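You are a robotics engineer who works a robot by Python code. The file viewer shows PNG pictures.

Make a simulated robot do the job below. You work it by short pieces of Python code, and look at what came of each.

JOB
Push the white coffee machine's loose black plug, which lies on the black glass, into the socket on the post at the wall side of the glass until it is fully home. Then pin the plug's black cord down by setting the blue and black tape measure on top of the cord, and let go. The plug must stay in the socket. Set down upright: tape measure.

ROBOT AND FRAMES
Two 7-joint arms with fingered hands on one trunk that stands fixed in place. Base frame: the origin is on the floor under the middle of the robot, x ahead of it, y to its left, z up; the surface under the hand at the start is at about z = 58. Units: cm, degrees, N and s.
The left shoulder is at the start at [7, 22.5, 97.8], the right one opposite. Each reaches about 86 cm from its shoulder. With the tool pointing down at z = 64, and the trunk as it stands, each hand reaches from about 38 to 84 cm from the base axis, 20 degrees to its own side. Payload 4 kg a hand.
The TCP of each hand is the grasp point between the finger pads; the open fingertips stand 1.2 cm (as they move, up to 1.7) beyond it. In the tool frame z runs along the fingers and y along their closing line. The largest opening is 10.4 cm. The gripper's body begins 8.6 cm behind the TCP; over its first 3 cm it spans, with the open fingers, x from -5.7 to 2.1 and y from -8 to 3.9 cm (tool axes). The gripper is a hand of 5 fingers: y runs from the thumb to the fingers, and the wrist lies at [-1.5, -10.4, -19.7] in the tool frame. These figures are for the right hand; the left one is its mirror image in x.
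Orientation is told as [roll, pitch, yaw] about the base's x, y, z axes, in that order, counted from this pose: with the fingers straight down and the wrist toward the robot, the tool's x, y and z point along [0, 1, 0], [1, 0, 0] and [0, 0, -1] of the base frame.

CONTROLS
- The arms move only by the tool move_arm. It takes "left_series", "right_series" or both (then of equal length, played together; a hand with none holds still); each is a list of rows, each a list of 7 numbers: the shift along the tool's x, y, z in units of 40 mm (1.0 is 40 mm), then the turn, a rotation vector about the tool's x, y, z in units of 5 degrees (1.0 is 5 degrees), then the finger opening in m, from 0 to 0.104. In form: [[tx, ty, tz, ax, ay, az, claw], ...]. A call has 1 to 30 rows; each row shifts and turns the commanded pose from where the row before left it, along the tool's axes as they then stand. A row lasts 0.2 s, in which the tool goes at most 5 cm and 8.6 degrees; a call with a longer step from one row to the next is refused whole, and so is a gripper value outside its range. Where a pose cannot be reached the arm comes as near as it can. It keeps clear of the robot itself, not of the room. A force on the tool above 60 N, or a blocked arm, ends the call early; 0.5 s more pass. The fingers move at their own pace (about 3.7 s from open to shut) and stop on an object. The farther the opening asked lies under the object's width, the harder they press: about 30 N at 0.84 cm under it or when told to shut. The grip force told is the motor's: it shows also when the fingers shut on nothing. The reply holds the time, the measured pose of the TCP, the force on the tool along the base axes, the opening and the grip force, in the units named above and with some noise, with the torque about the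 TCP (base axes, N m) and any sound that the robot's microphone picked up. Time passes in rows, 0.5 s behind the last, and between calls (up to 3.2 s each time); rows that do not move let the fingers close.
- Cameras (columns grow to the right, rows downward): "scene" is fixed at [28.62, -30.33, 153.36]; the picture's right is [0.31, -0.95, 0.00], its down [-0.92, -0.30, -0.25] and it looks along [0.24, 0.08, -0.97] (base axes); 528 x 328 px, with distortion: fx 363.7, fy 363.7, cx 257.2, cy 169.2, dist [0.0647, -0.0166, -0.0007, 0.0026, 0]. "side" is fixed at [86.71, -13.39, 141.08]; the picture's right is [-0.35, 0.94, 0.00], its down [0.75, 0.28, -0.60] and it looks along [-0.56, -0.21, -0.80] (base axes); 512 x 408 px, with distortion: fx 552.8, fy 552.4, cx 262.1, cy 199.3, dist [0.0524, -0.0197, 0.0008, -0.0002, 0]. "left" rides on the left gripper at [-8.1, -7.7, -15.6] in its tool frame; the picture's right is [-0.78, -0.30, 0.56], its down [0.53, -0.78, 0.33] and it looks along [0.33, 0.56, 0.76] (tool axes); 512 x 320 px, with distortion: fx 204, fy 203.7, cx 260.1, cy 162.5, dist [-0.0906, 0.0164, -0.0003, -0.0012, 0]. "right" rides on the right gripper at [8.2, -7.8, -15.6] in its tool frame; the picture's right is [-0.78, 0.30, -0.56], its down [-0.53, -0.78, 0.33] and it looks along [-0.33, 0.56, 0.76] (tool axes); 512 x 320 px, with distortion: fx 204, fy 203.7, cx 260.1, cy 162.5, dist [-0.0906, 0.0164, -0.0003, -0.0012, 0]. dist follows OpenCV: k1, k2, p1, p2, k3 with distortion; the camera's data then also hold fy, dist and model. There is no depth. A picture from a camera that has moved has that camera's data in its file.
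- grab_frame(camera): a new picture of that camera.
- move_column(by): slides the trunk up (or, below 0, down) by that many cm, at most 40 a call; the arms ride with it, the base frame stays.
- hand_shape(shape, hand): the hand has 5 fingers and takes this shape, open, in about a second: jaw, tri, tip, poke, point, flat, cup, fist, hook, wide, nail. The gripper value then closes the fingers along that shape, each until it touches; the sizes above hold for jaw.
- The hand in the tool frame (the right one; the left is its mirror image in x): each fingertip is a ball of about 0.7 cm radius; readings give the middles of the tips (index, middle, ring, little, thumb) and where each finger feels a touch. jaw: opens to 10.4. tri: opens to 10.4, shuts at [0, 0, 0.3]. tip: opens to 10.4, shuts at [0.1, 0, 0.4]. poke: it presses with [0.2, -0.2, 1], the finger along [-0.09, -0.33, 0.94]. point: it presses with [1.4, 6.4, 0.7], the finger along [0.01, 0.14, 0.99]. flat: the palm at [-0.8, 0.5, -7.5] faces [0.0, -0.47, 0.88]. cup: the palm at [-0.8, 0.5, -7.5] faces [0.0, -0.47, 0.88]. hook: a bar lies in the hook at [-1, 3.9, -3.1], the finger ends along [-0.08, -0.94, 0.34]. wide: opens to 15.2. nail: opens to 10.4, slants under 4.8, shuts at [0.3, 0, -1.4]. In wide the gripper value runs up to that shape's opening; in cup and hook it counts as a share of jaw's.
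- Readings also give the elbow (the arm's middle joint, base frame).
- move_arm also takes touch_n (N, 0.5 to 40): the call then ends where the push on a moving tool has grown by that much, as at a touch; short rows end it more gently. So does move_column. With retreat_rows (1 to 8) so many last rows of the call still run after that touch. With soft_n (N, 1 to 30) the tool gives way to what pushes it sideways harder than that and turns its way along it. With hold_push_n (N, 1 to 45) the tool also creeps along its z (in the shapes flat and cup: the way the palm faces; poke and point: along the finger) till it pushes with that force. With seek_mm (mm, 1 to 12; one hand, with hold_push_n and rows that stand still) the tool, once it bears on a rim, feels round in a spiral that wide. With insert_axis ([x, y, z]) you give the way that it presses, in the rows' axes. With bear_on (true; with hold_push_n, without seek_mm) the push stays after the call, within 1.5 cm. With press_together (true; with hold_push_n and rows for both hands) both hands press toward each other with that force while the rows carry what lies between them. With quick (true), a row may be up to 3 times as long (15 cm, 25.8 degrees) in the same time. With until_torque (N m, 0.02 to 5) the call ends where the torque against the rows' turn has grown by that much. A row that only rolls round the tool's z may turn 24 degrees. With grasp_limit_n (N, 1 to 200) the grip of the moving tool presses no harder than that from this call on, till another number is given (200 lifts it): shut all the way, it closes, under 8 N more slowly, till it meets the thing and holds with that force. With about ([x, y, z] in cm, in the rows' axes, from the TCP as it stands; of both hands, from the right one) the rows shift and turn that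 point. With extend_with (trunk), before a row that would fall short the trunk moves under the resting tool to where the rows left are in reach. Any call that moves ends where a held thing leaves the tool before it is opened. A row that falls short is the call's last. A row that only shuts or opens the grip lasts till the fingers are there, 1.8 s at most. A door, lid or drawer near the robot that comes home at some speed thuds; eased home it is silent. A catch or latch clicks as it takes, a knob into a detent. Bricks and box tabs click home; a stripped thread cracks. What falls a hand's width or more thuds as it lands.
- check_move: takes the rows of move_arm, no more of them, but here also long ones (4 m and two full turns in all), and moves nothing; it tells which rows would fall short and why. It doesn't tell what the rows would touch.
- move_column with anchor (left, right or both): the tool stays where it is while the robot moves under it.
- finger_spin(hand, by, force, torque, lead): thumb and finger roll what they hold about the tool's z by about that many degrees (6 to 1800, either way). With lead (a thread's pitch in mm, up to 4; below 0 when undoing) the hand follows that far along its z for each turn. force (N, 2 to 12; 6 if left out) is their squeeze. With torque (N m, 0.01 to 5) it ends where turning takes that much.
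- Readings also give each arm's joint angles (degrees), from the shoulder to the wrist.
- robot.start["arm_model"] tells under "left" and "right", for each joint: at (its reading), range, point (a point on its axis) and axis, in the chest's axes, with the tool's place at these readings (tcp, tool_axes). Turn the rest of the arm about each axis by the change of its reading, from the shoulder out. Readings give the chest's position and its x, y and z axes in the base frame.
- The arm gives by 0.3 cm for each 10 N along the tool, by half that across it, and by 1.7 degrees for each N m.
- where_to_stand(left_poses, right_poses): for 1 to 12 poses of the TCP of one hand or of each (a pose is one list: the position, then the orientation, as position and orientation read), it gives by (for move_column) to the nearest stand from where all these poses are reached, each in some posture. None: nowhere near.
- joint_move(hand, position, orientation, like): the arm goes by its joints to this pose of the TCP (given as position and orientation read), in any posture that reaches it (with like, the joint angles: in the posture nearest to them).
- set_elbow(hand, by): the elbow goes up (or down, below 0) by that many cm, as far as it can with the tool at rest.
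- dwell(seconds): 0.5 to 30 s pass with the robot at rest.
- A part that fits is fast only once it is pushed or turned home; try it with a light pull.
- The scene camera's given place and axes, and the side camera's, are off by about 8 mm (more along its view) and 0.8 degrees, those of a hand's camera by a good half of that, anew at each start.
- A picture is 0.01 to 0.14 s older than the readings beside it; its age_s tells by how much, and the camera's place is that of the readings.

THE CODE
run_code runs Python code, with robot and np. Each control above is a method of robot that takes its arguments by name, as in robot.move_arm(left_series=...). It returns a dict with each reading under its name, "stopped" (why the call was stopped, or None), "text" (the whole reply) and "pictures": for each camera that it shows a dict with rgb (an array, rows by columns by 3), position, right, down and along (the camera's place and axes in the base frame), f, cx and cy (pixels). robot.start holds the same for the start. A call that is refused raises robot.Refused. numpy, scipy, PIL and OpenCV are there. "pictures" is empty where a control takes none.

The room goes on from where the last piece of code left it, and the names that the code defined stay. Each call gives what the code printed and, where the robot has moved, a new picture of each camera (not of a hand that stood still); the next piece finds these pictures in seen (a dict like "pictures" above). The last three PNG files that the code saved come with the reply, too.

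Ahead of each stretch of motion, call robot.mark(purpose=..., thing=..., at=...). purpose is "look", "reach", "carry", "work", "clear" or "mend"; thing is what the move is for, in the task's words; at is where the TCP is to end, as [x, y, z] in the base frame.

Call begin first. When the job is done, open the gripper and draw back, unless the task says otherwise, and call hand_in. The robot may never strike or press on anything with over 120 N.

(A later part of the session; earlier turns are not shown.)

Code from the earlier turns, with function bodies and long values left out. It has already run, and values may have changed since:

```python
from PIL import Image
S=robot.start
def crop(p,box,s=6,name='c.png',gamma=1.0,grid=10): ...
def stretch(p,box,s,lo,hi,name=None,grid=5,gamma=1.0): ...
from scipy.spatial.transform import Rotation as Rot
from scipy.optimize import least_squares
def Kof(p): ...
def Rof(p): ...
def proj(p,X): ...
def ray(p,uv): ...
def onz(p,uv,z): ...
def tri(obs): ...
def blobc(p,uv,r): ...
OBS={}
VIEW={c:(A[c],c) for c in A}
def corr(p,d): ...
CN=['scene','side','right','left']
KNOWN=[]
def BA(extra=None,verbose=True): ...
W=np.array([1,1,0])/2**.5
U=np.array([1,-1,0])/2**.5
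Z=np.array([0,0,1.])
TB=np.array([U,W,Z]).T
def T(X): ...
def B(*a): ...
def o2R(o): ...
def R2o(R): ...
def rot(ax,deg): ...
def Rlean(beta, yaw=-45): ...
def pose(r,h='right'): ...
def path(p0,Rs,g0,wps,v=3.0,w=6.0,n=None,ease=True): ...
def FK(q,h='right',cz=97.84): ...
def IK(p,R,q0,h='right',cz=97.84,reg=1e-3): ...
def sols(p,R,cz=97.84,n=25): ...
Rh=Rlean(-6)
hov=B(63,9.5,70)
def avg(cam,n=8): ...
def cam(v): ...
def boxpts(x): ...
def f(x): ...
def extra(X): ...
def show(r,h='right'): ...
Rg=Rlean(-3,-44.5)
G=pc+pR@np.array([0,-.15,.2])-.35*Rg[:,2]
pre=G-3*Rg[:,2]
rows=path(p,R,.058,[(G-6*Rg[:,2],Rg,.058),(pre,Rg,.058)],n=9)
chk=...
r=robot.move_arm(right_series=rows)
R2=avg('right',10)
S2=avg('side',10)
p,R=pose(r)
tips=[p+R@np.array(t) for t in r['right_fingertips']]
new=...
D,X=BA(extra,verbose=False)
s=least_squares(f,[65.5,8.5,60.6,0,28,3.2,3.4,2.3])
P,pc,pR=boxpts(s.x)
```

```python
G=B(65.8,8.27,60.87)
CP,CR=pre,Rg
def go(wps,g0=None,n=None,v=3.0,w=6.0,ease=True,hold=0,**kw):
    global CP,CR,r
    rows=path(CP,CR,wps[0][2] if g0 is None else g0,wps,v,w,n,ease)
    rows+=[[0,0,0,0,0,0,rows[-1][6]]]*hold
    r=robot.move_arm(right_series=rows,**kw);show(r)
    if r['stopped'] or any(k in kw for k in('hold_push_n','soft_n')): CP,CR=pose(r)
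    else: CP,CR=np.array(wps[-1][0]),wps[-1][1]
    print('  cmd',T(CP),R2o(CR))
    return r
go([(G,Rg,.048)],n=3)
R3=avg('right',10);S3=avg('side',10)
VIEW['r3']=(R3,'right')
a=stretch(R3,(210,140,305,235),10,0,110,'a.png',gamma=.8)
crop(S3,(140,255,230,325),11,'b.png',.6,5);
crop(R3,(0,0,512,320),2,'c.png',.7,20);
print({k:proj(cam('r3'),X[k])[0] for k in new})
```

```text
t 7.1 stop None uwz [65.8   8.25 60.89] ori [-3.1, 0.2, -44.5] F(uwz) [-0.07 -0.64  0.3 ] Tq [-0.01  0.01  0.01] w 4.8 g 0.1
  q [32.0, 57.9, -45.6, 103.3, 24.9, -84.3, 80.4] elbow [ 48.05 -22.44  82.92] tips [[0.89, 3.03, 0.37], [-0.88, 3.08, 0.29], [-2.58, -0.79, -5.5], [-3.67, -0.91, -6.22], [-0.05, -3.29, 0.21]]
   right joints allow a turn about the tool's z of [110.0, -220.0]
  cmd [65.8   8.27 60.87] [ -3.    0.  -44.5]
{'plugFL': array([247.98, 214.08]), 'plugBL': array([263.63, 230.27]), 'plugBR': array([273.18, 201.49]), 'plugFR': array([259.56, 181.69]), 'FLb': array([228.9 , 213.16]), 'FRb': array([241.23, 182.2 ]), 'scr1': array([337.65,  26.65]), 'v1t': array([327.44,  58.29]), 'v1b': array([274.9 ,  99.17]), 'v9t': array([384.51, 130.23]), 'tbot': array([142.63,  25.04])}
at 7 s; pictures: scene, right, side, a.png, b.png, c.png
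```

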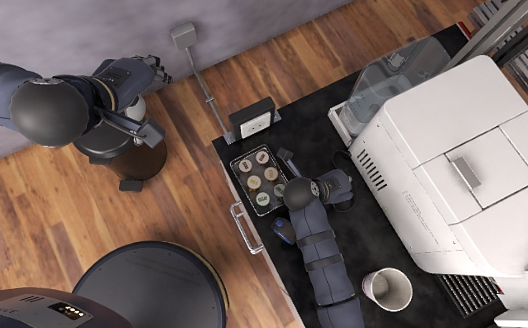

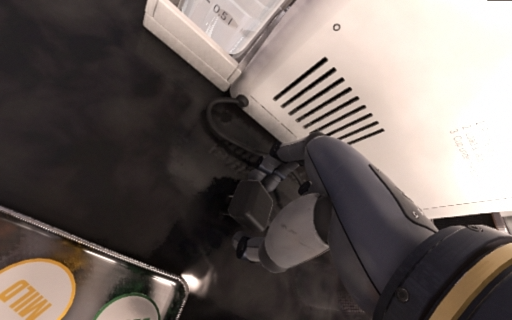

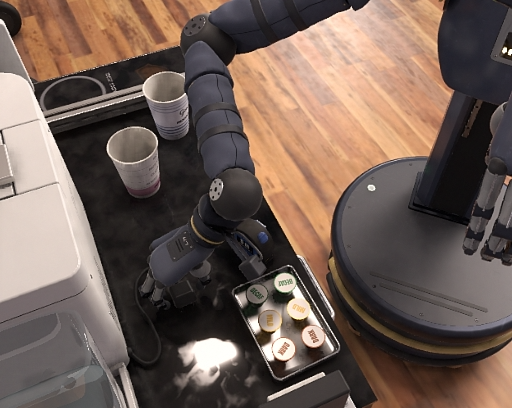

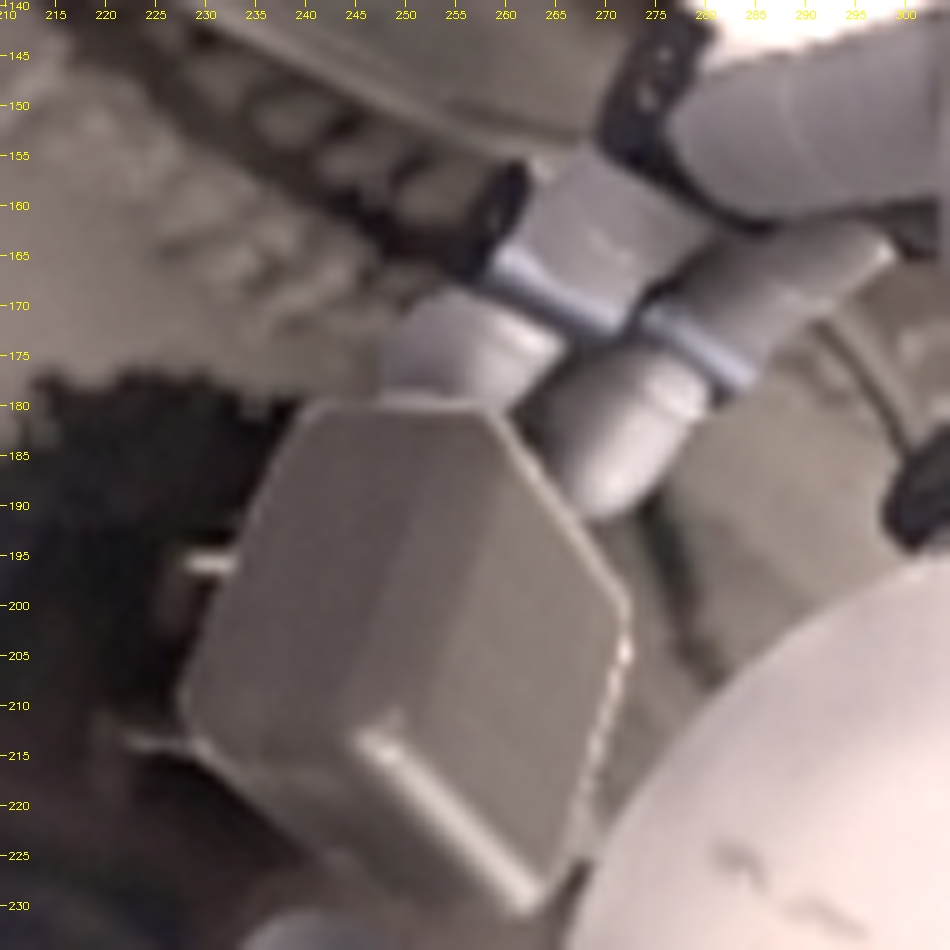

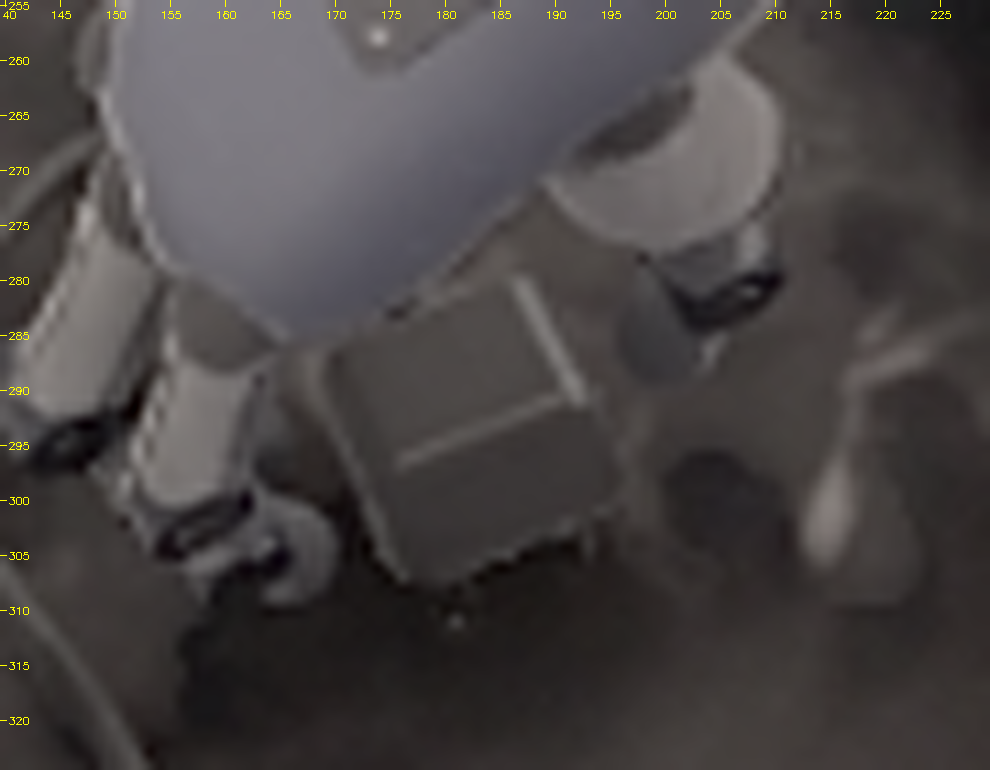

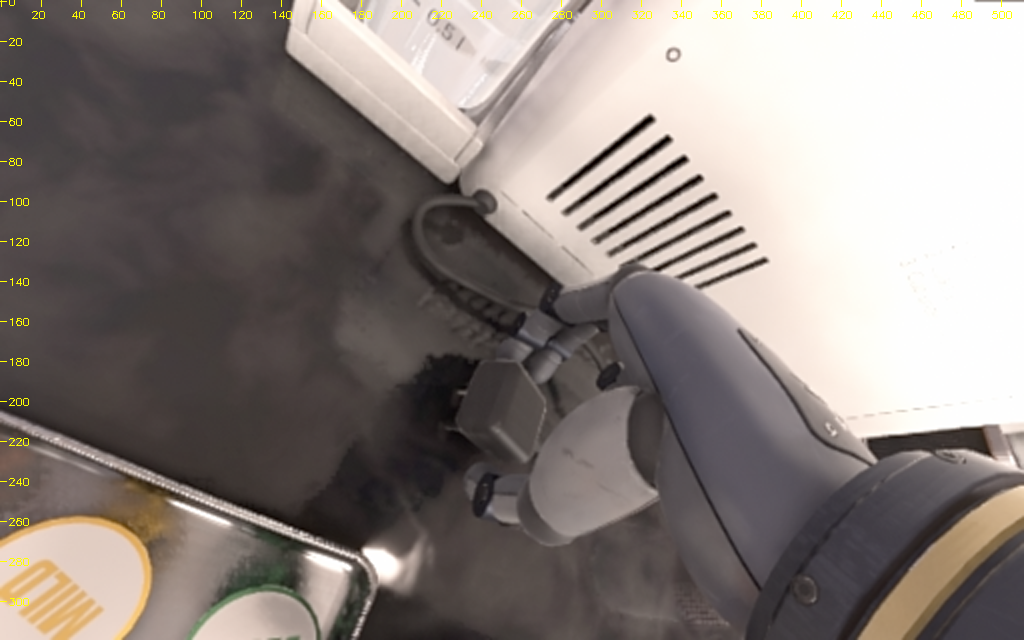

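```python
new={'plugFL':(246.5,213.3),'plugBL':(262.3,229.5),'plugBR':(272,200.3),'plugFR':(257.8,180.5),'FLb':(228.3,212),'FRb':(240.5,180.5),'scr1':(336.2,26.8),'v1t':(325.8,58),'v1b':(273.8,99),'v9t':(383,129.3)}
for k,uv in new.items(): OBS[k]['r3']=uv
D,X=BA(extra,verbose=False);print(D)
s=least_squares(f,[65.5,8.5,60.6,0,28,3.2,3.4,2.3]);print(s.x,np.std(s.fun))
P,pc,pR=boxpts(s.x);PX=s.x
for a,b in [((253.7,176),(165.5,305)),((241.5,238),(200.3,285)),((227,196.3),(181,311)),((221.5,214),(193,305.5))]:
    x,e=tri([(cam('r3'),a),(cam('side'),b)]);print(pR.T@(x-pc),T(x),e)
p,R=pose(r)
for i in (0,1,4): print(pR.T@(p+R@np.array(r['right_fingertips'][i])-pc))
```

```text
{'scene': array([-0.37, -0.08, -0.26,  0.54, -0.12,  0.39]), 'side': array([ 0.08,  0.01, -0.23,  0.03, -0.3 , -0.01]), 'right': array([ 0.34, -0.55,  0.33, -0.18,  0.22, -0.15]), 'left': array([-0.37, -0.08, -0.09,  0.04,  0.05,  0.01])}
[65.86  8.52 60.64  0.93 25.69  3.12  3.36  1.88] 0.5799389432670227
[ 3.04  0.42 -0.69] [68.89  9.25 60.2 ] [0.26 0.09 0.17 0.4 ]
[-3.17  0.33  0.31] [62.69  8.64 61.06] [0.16 0.07 0.1  0.33]
[ 0.98 -0.38 -3.65] [66.82  9.78 57.18] [0.37 0.08 0.33 0.5 ]
[-1.1  -0.22 -3.29] [64.74  9.74 57.58] [-0.04 -0.01 -0.04 -0.06]
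[ 2.97  0.44 -0.41]
[ 3.   -1.07  0.51]
[-3.36 -0.25  0.18]
at 7 s; pictures: none, as the robot has not moved
```

```python
go([(G+B(0.03,0.05,0.15),Rg,.02)],n=2,hold=5)
R4=avg('right',10);S4=avg('side',10)
VIEW['r4']=(R4,'right')
a=stretch(R4,(210,150,295,245),10,0,110,'a.png',gamma=.8)
crop(S4,(140,255,230,325),11,'b.png',.6,5);
```

```text
t 9.0 stop None uwz [65.92  8.29 60.91] ori [-3.1, 0.2, -44.5] F(uwz) [ 0.85 -0.71 -0.3 ] Tq [-0.01  0.01  0.02] w 2.73 g 25.2
  q [32.1, 57.9, -45.5, 103.3, 25.0, -84.4, 80.3] elbow [ 48.01 -22.35  82.78] tips [[0.91, 2.25, 0.47], [-0.78, 2.19, 0.32], [-2.47, -0.6, -6.53], [-3.73, -0.61, -7.05], [0.02, -2.41, 0.35]]
   left_mean force [-0.01, 0.16, 0.19]
   right_mean force [0.02, 0.07, -0.17]
   right_touch [[0.96, 1.83, 0.39], [-0.77, 1.84, 0.35], None, None, [-0.07, -1.81, 0.28]]
   right joints allow a turn about the tool's z of [110.0, -220.0]
  cmd [65.83  8.32 61.02] [ -3.    0.  -44.5]
at 9 s; pictures: scene, right, side, a.png, b.png
```

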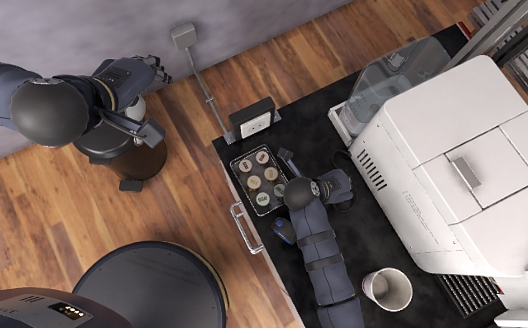

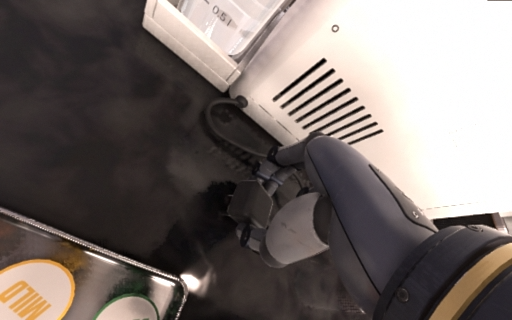

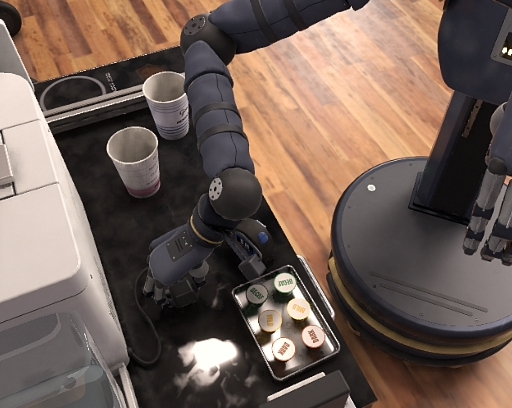

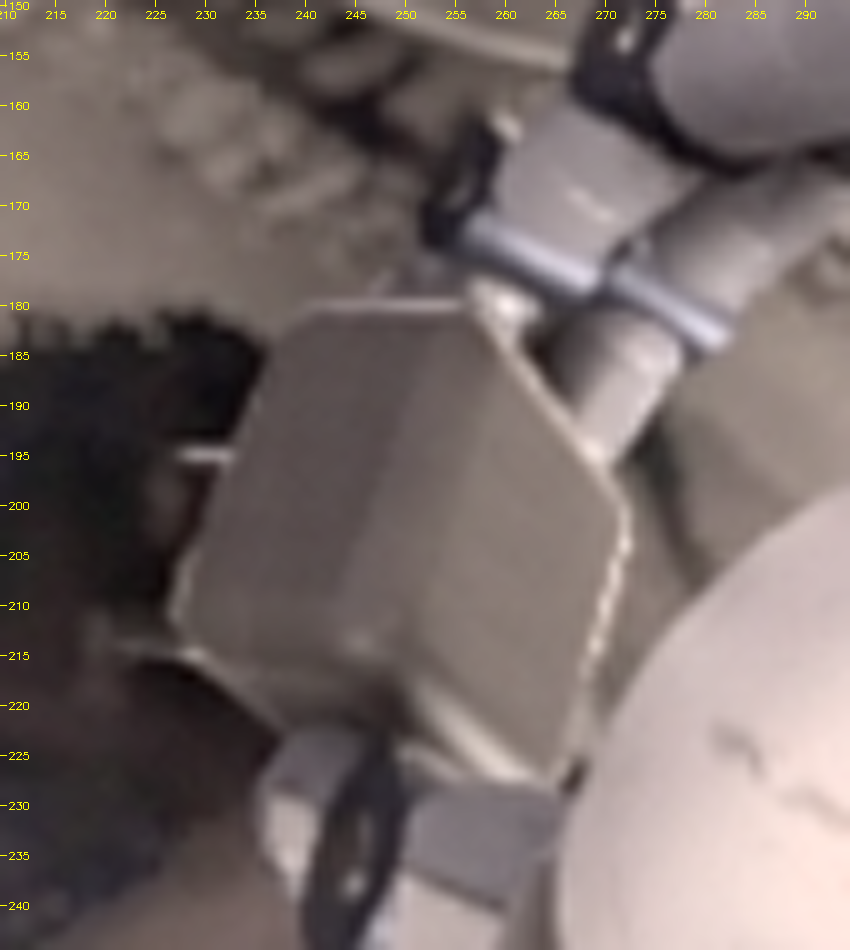

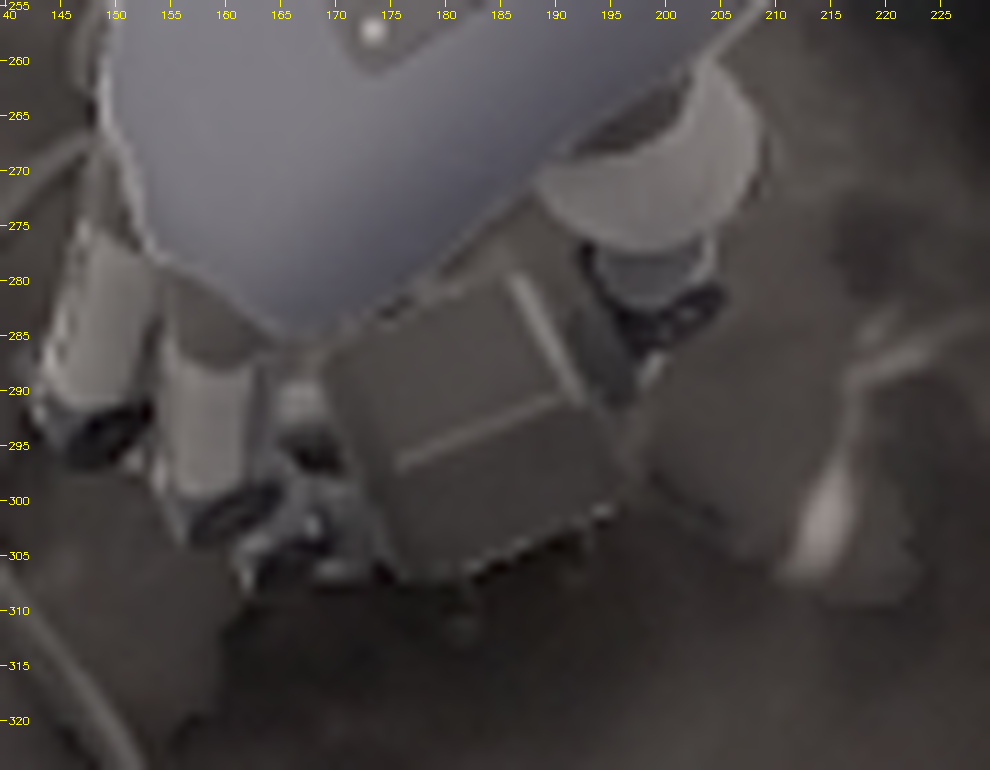

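```python
pg=B(65.87,8.3,60.97);Rt=Rg.T@pR;ct=Rg.T@(pc-pg);print(ct,Rt)
SOC=(X['h1']+X['h2'])/2;print(T(SOC),T(X['h1']),T(X['h2']),T(X['fL']),T(X['fR']))
RP=rot(U,90)@TB
Ri=Rlean(61.3,-45);print(R2o(RP@Rt.T),R2o(Ri))
tgt=B(57.8,25.6,65.8)-Ri@ct
robot.mark(purpose='carry',thing='black plug',at=tgt.tolist())
wps=[(CP+B(0,1,3),Rlean(3),.015),(B(63,18,66.5),Rlean(40),.015),(tgt,Ri,.015)]
print(robot.check_move(right_series=path(CP,CR,.015,wps,v=2,w=5))['text'])
go(wps,v=2,w=5,hold=2)
R5=avg('right',12);S5=avg('side',12);C5=avg('scene',12);L5=avg('left',12)
VIEW['r5']=(R5,'right')
crop(R5,(170,130,300,260),8,'a.png',.8,5)
crop(S5,(240,330,340,408),10,'b.png',.6,5);
Image.fromarray(np.hstack([crop(C5,(230,105,290,175),10,None,.6,5),crop(L5,(345,105,405,175),10,None,.6,5)])).save('c.png')
```

```text
[ 0.24 -0.01  0.32] [[ 0.01  0.88 -0.48]
 [ 1.   -0.01  0.  ]
 [-0.   -0.48 -0.88]]
[57.05 31.08 63.86] [56.09 31.13 63.85] [58.02 31.04 63.86] [52.86 31.3  68.24] [61.12 31.18 68.23]
[ 61.31   0.39 -45.19] [ 61.3   0.  -45. ]
every row is in reach
right fingertips at the last pose, as now bent (base frame): [[60.8, -24.1, 66.4], [60.3, -24.7, 64.9], [53.4, -27.6, 66.7], [52.7, -28.3, 65.9], [57.4, -21.4, 65.6]]
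t 13.3 stop None uwz [57.92 25.11 65.66] ori [61.2, 0.1, -45.2] F(uwz) [ 0.21 -1.34 -0.6 ] Tq [-0.04 -0.04 -0.08] w 2.68 g 30.2
  q [7.0, 42.7, -26.8, 110.0, -4.3, -38.6, 122.2] elbow [ 39.61 -22.86  73.13] tips [[0.78, 2.2, 0.42], [-1.02, 2.13, 0.34], [-2.49, -0.35, -6.51], [-3.72, -0.6, -7.09], [-0.23, -2.17, 0.17]]
   left_mean force [0.21, 0.38, 0.08]
   right_mean force [-0.13, -0.42, -0.71]
   right_touch [[0.66, 1.86, 0.45], [-1.02, 1.81, 0.45], None, None, [-0.18, -1.74, 0.27]]
   right joints allow a turn about the tool's z of [130.0, -330.0]
  cmd [57.81 25.21 65.74] [ 61.3   0.  -45. ]
at 13 s; pictures: scene, right, side, a.png, b.png, c.png
```

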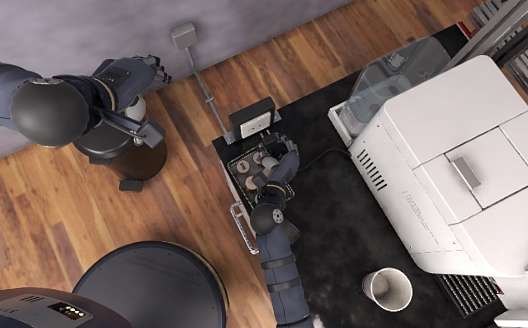

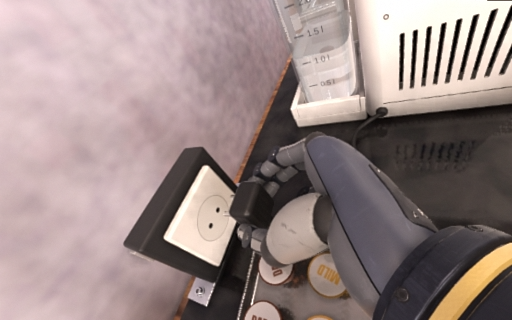

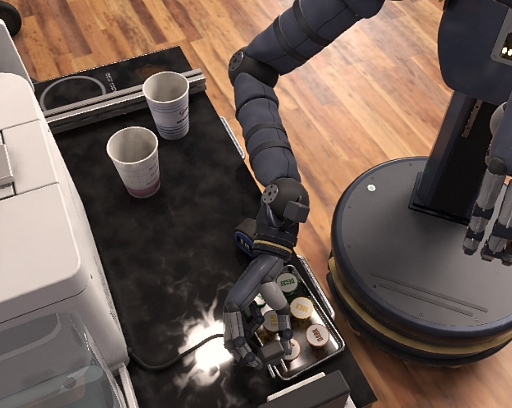

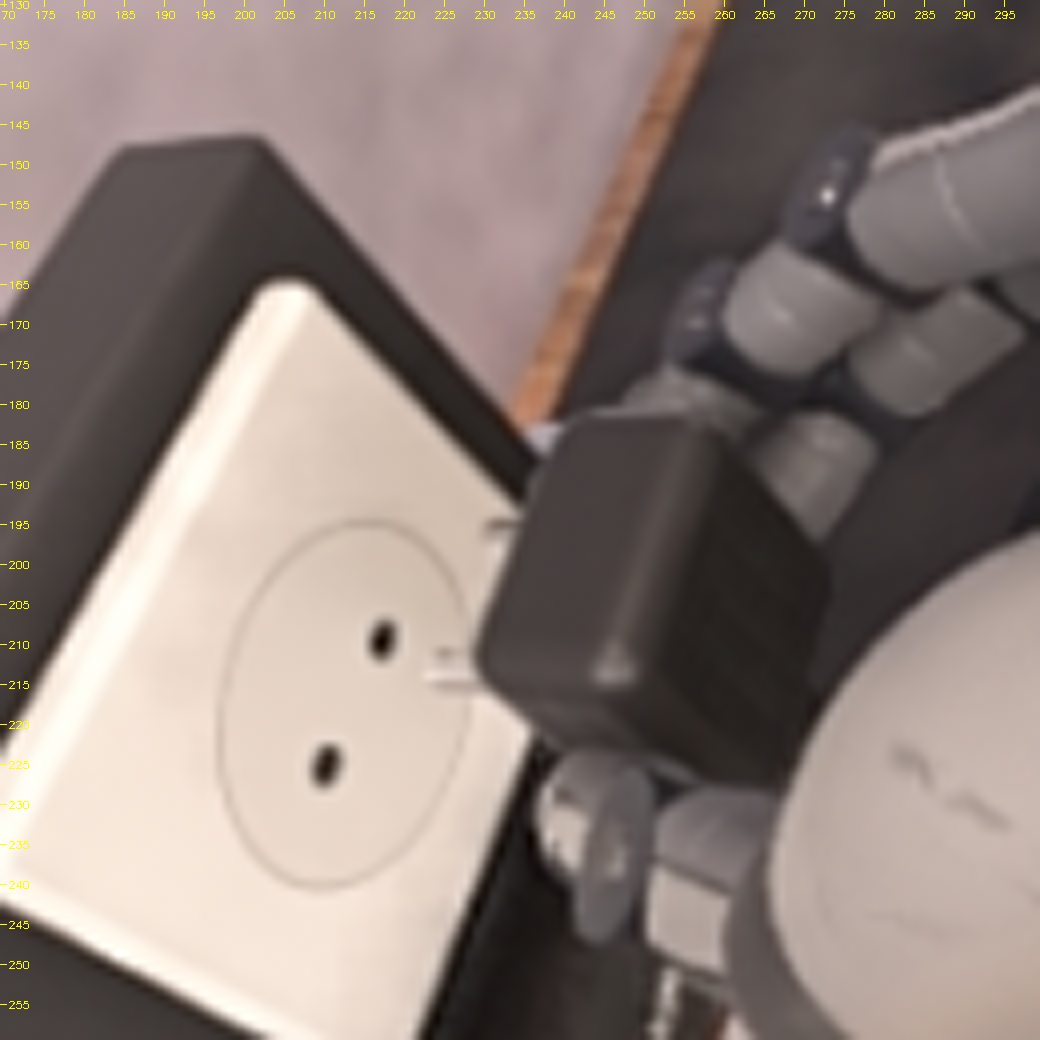

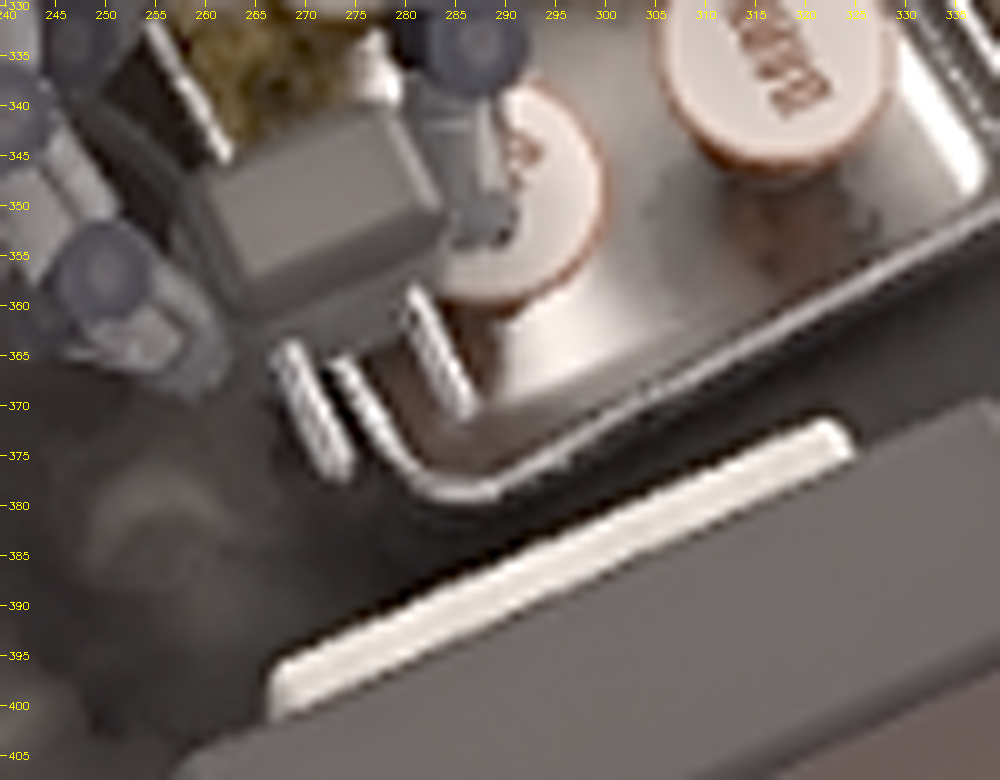

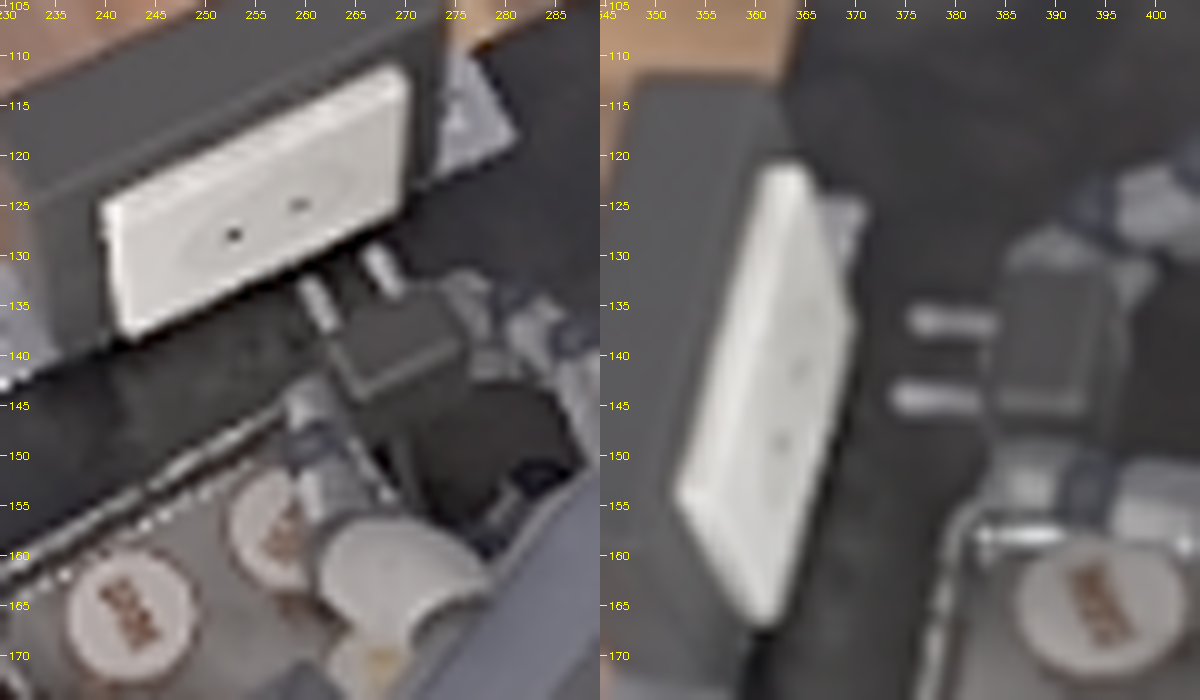

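```python
OBS['h1']['r5']=(210.2,225);OBS['h2']['r5']=(217.2,209.3)
OBS['h1']['left']=(362.6,148.7);OBS['h2']['left']=(364.4,141.3)
OBS['pBR']['r5']=(184.3,148);OBS['pFR']['r5']=(201.8,146.5)
for k in ['scr1','v1t','v1b','tbot','pBL','pFL','h1','h2','footL']: print(k,proj(cam('r5'),X[k]))
Image.fromarray(np.hstack([crop(R5,(370,5,430,125),8,None,1,10),crop(R5,(115,195,225,315),8,None,.7,10)])).save('a.png')
Image.fromarray(np.hstack([stretch(C5,(255,125,355,205),7,0,80,None,10,.7),stretch(L5,(370,90,470,170),7,0,80,None,10,.7)])).save('b.png')
stretch(S5,(120,260,360,400),5,0,200,'c.png',10,.6);
```

```text
scr1 [[387.63  16.34]]
v1t [[403.54  33.08]]
v1b [[401.82  88.78]]
tbot [[299.4  126.41]]
pBL [[126.07 244.58]]
pFL [[141.55 251.25]]
h1 [[211.61 225.39]]
h2 [[219.26 209.54]]
footL [[209.37 306.22]]
at 13 s; pictures: a.png, b.png, c.png
```

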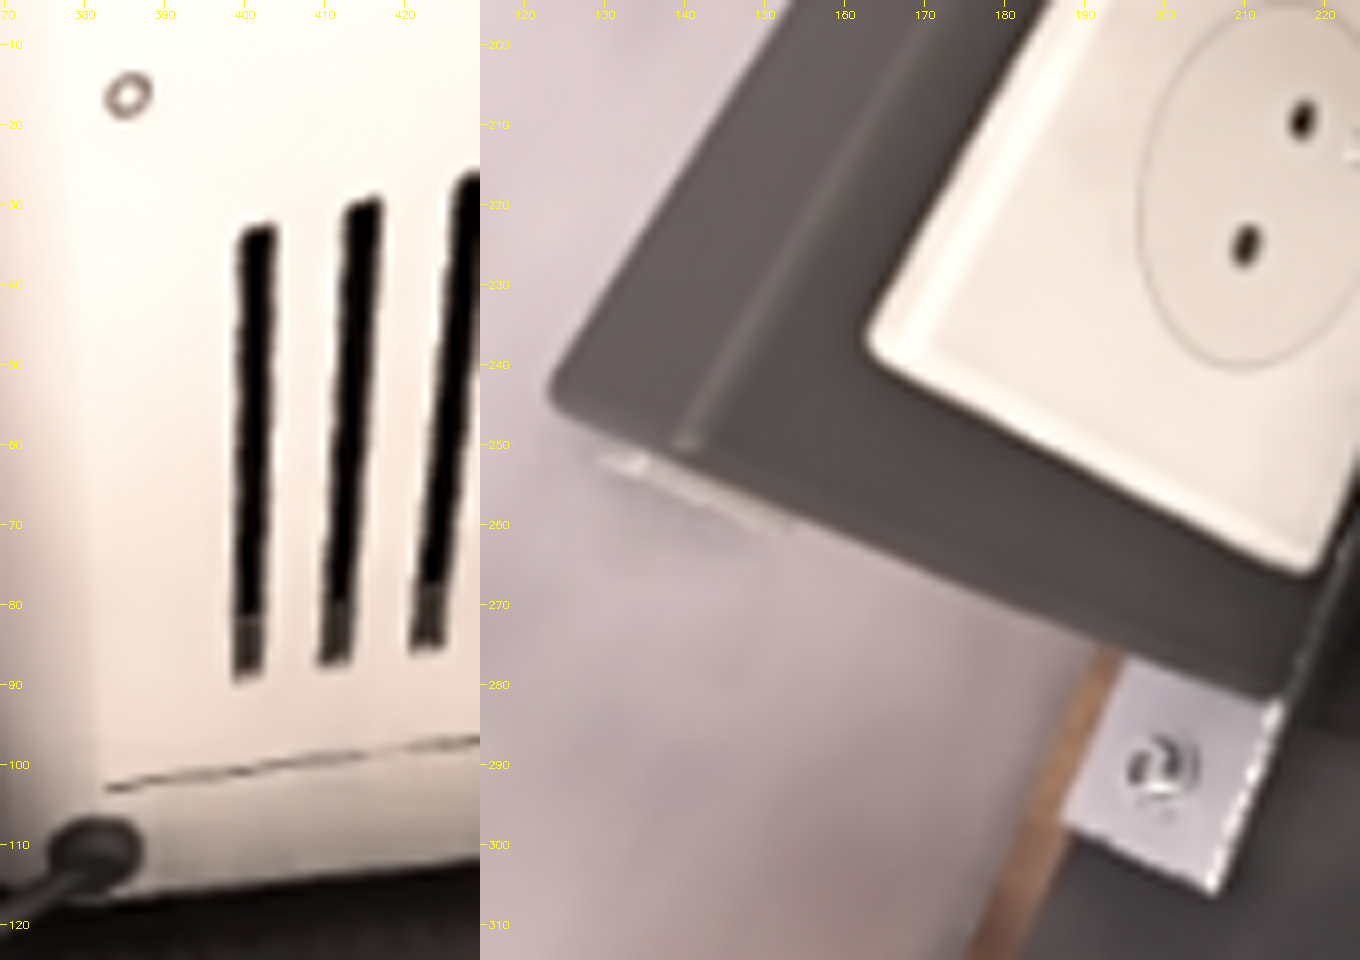

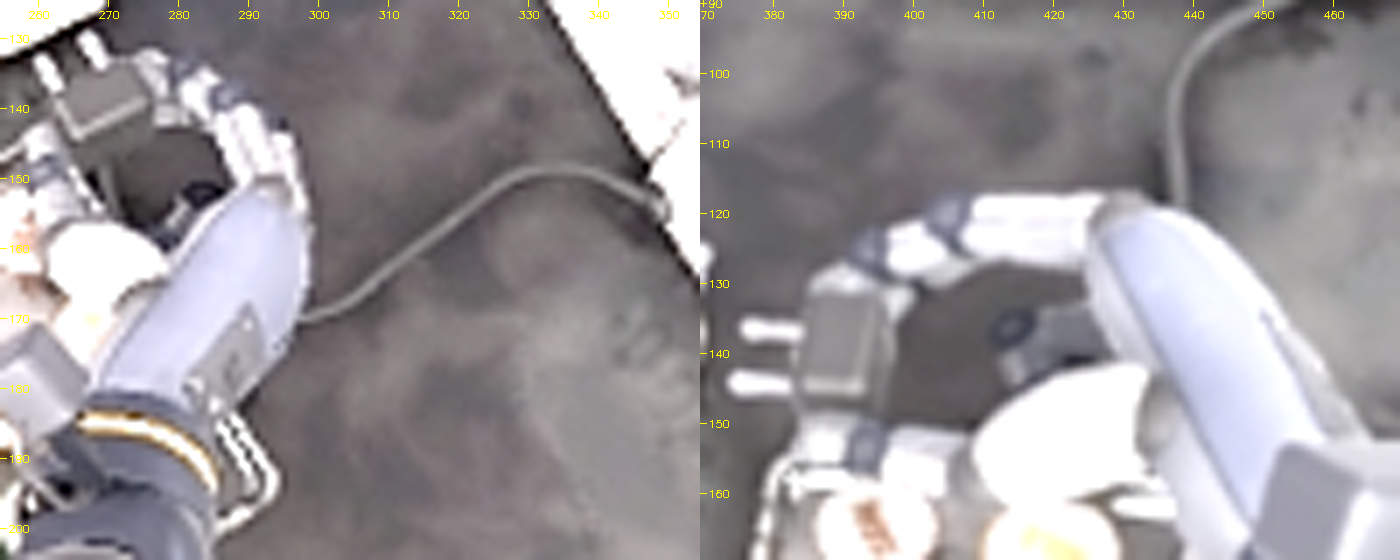

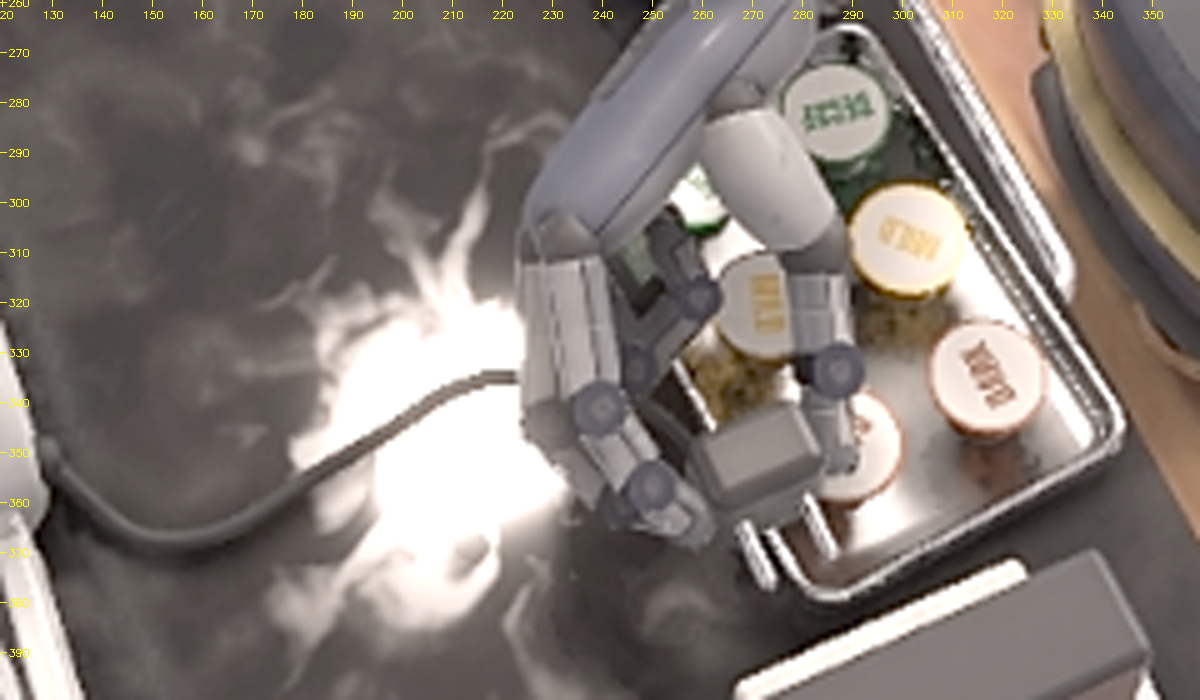

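```python
for k,uv in {'scr1':(385.4,16.3),'v1t':(401.6,32.8),'v1b':(400.3,89),'pBL':(123.2,243.5),'pFL':(140,250),'footL':(206.3,306.3)}.items(): OBS[k]['r5']=uv
OBS['t1']={'r5':(222.7,213.3),'side':(286,371.5),'scene':(259.9,132.5),'left':(373.8,144)}
OBS['t2']={'r5':(229.8,196.5),'side':(273.6,377.3),'scene':(266.5,129.2),'left':(375.3,136.4)}
OBS['b1']={'side':(280.3,358.8),'scene':(262.8,137.8),'left':(382.7,145)}
OBS['b2']={'side':(267.9,364.3),'scene':(269.3,134.3),'left':(384.3,137)}
OBS['qTL']={'r5':(246,213.3),'side':(278.3,341),'scene':(265.8,143.7),'left':(393,145)}
OBS['qTR']={'r5':(257,182),'side':(259.5,348.3),'scene':(276,138.3),'left':(395,131.5)}
def BA2(extra=None,verbose=()):
    names=[n for n in OBS if len(OBS[n])>1]
    X0=[tri([(VIEW[v][0],uv) for v,uv in OBS[n].items()])[0] for n in names]
    HV=[v for v in VIEW if VIEW[v][1]=='right'];nh=len(HV)
    sig={'scene':[.45,.45,.8,.46,.46,.46],'side':[.45,.45,.8,.46,.46,.46],'right':[.27,.27,.45,.28,.28,.28],'left':[.27,.27,.45,.28,.28,.28]}
    def un(x):
        D={c:x[6*i:6*i+6] for i,c in enumerate(CN)};E=dict(zip(HV,x[24:24+6*nh].reshape(-1,6)))
        V={v:corr(p,D[c]+E.get(v,0)) for v,(p,c) in VIEW.items()}
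        return D,E,V,dict(zip(names,x[24+6*nh:].reshape(-1,3)))
    byv={v:[n for n in names if v in OBS[n]] for v in VIEW}
    def f(x):
        D,E,V,X=un(x)
        r=[D[c]/sig[c] for c in CN]+[E[v]/[.05,.05,.05,.1,.1,.1] for v in HV]
        for v,ns in byv.items():
            if ns: r.append(((proj(V[v],[X[n] for n in ns])-[OBS[n][v] for n in ns])/np.array([.25 if n in('h1','h2','t1','t2','scr1') else .6 for n in ns])[:,None]).ravel())
        for v,uv,Xk,s in KNOWN: r.append((proj(V[v],Xk)[0]-uv)/(s*2))
        zc=[X['cap%d'%i][2] for i in range(6)]; r.append((zc-np.mean(zc))/0.03)
        if extra: r.append(np.array(extra(X)))
        return np.concatenate(r)
    s=least_squares(f,np.r_[np.zeros(24+6*nh),np.ravel(X0)],max_nfev=15)
    D,E,V,X=un(s.x);print(D,E,np.std(s.fun))
    for n in verbose: print(n,T(X[n]),np.concatenate([proj(V[v],X[n])[0]-uv for v,uv in OBS[n].items()]))
    return D,E,V,X
D,E,V,X=BA2(extra,['h1','h2','t1','t2','b1','b2','qTL','qTR','pFL','pFR','pBL','pBR','footL','footR','corner','btn','fL','fR'])
```

```text
{'scene': array([-0.28, -0.08, -0.45,  0.52, -0.24,  0.37]), 'side': array([ 0.21,  0.06, -0.28,  0.17, -0.37, -0.31]), 'right': array([ 0.4 , -0.45,  0.12, -0.  ,  0.19, -0.15]), 'left': array([-0.33, -0.06, -0.29, -0.01, -0.07, -0.02])} {'right': array([-0.  ,  0.01,  0.01, -0.03, -0.02,  0.04]), 'r1': array([ 0.04,  0.01,  0.02, -0.04,  0.07,  0.01]), 'r2': array([-0.06, -0.04,  0.01,  0.06, -0.1 ,  0.01]), 'r3': array([ 0.02,  0.01, -0.03, -0.01,  0.04, -0.04]), 'r4': array([ 0., -0.,  0., -0., -0.,  0.]), 'r5': array([ 0.02, -0.01, -0.02,  0.03,  0.03, -0.04])} 0.5068307386642807
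h1 [55.94 31.02 64.11] [-0.02 -0.    0.05  0.08  0.   -0.05 -0.05  0.02]
h2 [57.85 31.02 64.11] [-0.15 -0.18  0.03 -0.07  0.15  0.11  0.05 -0.02]
t1 [56.75 28.47 65.83] [ 0.09 -0.08  0.26  0.02  0.06 -0.11  0.11 -0.01]
t2 [58.66 28.5  65.81] [-0.   -0.05  0.18  0.1  -0.02 -0.09  0.34 -0.  ]
b1 [56.74 26.61 66.04] [ 0.37  0.07  0.43  0.37 -0.04 -0.33]
b2 [58.65 26.66 66.13] [ 0.42  0.09  0.5   0.37 -0.03 -0.34]
qTL [56.28 24.59 67.53] [ 0.2  -0.   -0.49 -0.4  -0.45  0.03 -1.02  0.06]
qTR [59.22 24.57 67.7 ] [-0.45  0.15 -1.04 -0.13 -0.16  0.22 -0.05  0.6 ]
pFL [51.07 32.14 69.38] [ 0.68  0.7  -0.31  0.3   0.21 -0.41 -0.29  0.28]
pFR [62.71 32.11 69.39] [ 0.17  0.5   0.21  0.57 -0.62 -0.22 -0.19  0.04]
pBL [51.09 34.97 69.39] [-0.25  0.02 -0.54 -0.25  0.11 -0.27 -0.52  0.23 -0.09  0.02]
pBR [62.68 34.94 69.41] [-0.08 -0.38 -0.02 -0.09  0.17 -0.29  0.23  0.39]
footL [48.48 31.85 58.48] [-0.32 -0.13 -0.45 -0.44  0.44 -0.51  0.22  0.01]
footR [65.35 31.87 58.48] [ 0.35 -0.09 -0.08  0.08 -0.23  0.28  0.03  0.01]
corner [44.97 35.09 58.07] [ 0.11 -0.44 -0.69  0.04 -0.34 -0.22 -0.26  0.88]
btn [50.41  6.01 64.29] [-0.02 -0.16  0.17 -0.03  0.2   0.13  0.01  0.03]
fL [52.72 31.25 68.46] [0.57 0.05 0.41 0.25 0.48 0.11]
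fR [60.96 31.17 68.46] [-0.21 -0.22 -0.07 -0.43 -0.39  0.45 -0.42 -0.22]
at 13 s; pictures: none, as the robot has not moved
```

```python
from scipy.spatial import ConvexHull
sph=np.array([[np.cos(a)*np.cos(b),np.sin(a)*np.cos(b),np.sin(b)] for a in np.arange(0,6.28,.39) for b in np.linspace(-1.57,1.57,9)])
sg=np.array([[i,j,k] for i in(-1,1) for j in(-1,1) for k in(-1,1)])
def sil(p,c,R,h,rho,pts):
    Q=((sg*(h-rho))[:,None]+sph[None]*rho).reshape(-1,3)@R.T+c
    e=ConvexHull(proj(p,Q)).equations
    return (np.array(pts)@e[:,:2].T+e[:,2]).max(1)
def px(pts,x0,y0,s): return np.array(pts)/s+[x0-.5,y0-.5]
SIL={'r3':px([(330,400),(400,397),(470,396),(525,440),(572,510),(622,590),(632,650),(603,750),(582,840),(295,425),(243,540),(183,680),(205,757),(260,800),(310,840),(520,914)],210,140,10),
'r2':px([(420,420),(500,414),(560,445),(610,505),(660,570),(655,650),(620,740),(378,450),(335,530),(290,630),(300,705),(350,745),(400,780),(550,831)],185,140,9),
'r1':px([(470,215),(580,210),(670,260),(730,335),(785,415),(778,500),(735,610),(410,260),(355,380),(300,500),(335,585),(400,645),(620,736),(540,733)],188,168,15),
'side':px([(720-560,172),(900-560,95),(985-560,135),(1055-560,280),(1020-560,390),(930-560,435),(850-560,475),(755-560,425),(680-560,250)],160,274,14)}
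SIL5={'r5':px([(590,413),(670,406),(740,455),(800,530),(825,630),(545,445),(510,545),(478,635),(500,700),(535,728)],170,130,8),
'side':px([(240,155),(330,115),(420,150),(350,335),(200,250)],240,330,10),'scene':px([(420,282),(470,330),(335,375),(375,403)],230,105,10)}
def ff(x):
    h=x[:3];rho=x[3];py,pz=x[4:6]
    c=B(x[6:9]);R=Rot.from_rotvec(np.radians(B(x[9:12]))).as_matrix()@TB
    c5=B(x[12:15]);Q=Rot.from_rotvec(np.radians(B(x[15:18]))).as_matrix()@RP
    o=[sil(V[v],c,R,h,rho,SIL[v]) for v in SIL]+[sil(V[v],c5,Q,h,rho,SIL5[v]) for v in SIL5]
    for n,sx in(('t1',-.95),('t2',.95)): o.append((c5+Q@[sx,py,pz]-X[n])*10)
    for v,uv,sx in[('r3',(227,196.8),.95),('r3',(221,214),-.95)]: o.append((proj(V[v],c+R@[sx,py,pz])[0]-uv)*.5)
    o.append([x[10]/2,py*PW])
    return np.concatenate(o)
for PW in (0,30):
    s=least_squares(ff,[1.8,1.85,1.1,.3,0,-3.05,65.8,8.5,60.9,25,0,1,57.7,25.5,65.9,0,0,0],loss='soft_l1',f_scale=.4,diff_step=None);print(s.x,np.std(s.fun))
```

```text
[ 1.82  1.95  1.17  0.58  0.19 -3.13 65.73  8.58 60.91 21.86  2.36  0.16 57.77 25.36 65.86 -4.26  0.51  1.4 ] 0.6923663808389607
[ 1.82  1.96  1.17  0.58  0.   -3.12 65.74  8.57 60.9  23.    1.97  0.26 57.76 25.38 65.87 -1.23  0.4   1.27] 0.6955014194989819
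at 13 s; pictures: none, as the robot has not moved
```

```python
tipm=(X['t1']+X['t2'])/2;SOC=(X['h1']+X['h2'])/2
tt=CR.T@(tipm-CP);print(tt)
Ri2=rot(Z,-.4)@rot(W,-.4)@rot(U,2.3)@CR
tg=SOC-.5*W-Ri2@tt
robot.mark(purpose='carry',thing='black plug',at=tg.tolist())
go([(tg,Ri2,.015)],n=5,hold=2)
def look(tag):
    o={c:avg(c,12) for c in CN};VIEW[tag]=(o['right'],'right')
    crop(o['right'],(200,170,280,240),13,'a.png',.8,5)
    crop(o['side'],(240,330,350,408),9,'b.png',.6,5);
    Image.fromarray(np.hstack([crop(o['scene'],(238,112,278,152),16,None,.8,5),crop(o['left'],(350,125,390,165),16,None,.8,5)])).save('c.png')
    return o
O6=look('r6')
```

```text
[ 1.64 -0.1   2.84]
t 15.0 stop None uwz [57.11 27.09 63.9 ] ori [63.5, -0.5, -45.3] F(uwz) [ 1.06 -1.2   1.1 ] Tq [-0.08 -0.01 -0.03] w 2.68 g 30.3
  q [6.9, 36.9, -27.5, 105.7, -11.1, -35.3, 124.1] elbow [ 37.94 -21.03  71.45] tips [[0.78, 2.2, 0.42], [-1.02, 2.13, 0.34], [-2.49, -0.35, -6.51], [-3.72, -0.6, -7.09], [-0.29, -2.23, 0.18]]
   left_mean force [0.29, 0.11, -0.41]
   right_mean force [-0.44, -1.18, 1.61]
   right_touch [[0.72, 1.83, 0.46], [-0.92, 1.79, 0.42], None, None, [-0.23, -1.88, 0.19]]
   right joints allow a turn about the tool's z of [140.0, -320.0]
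  cmd [56.98 27.25 63.9 ] [ 63.6  -0.4 -45.4]
at 15 s; pictures: scene, right, side, a.png, b.png, c.png
```

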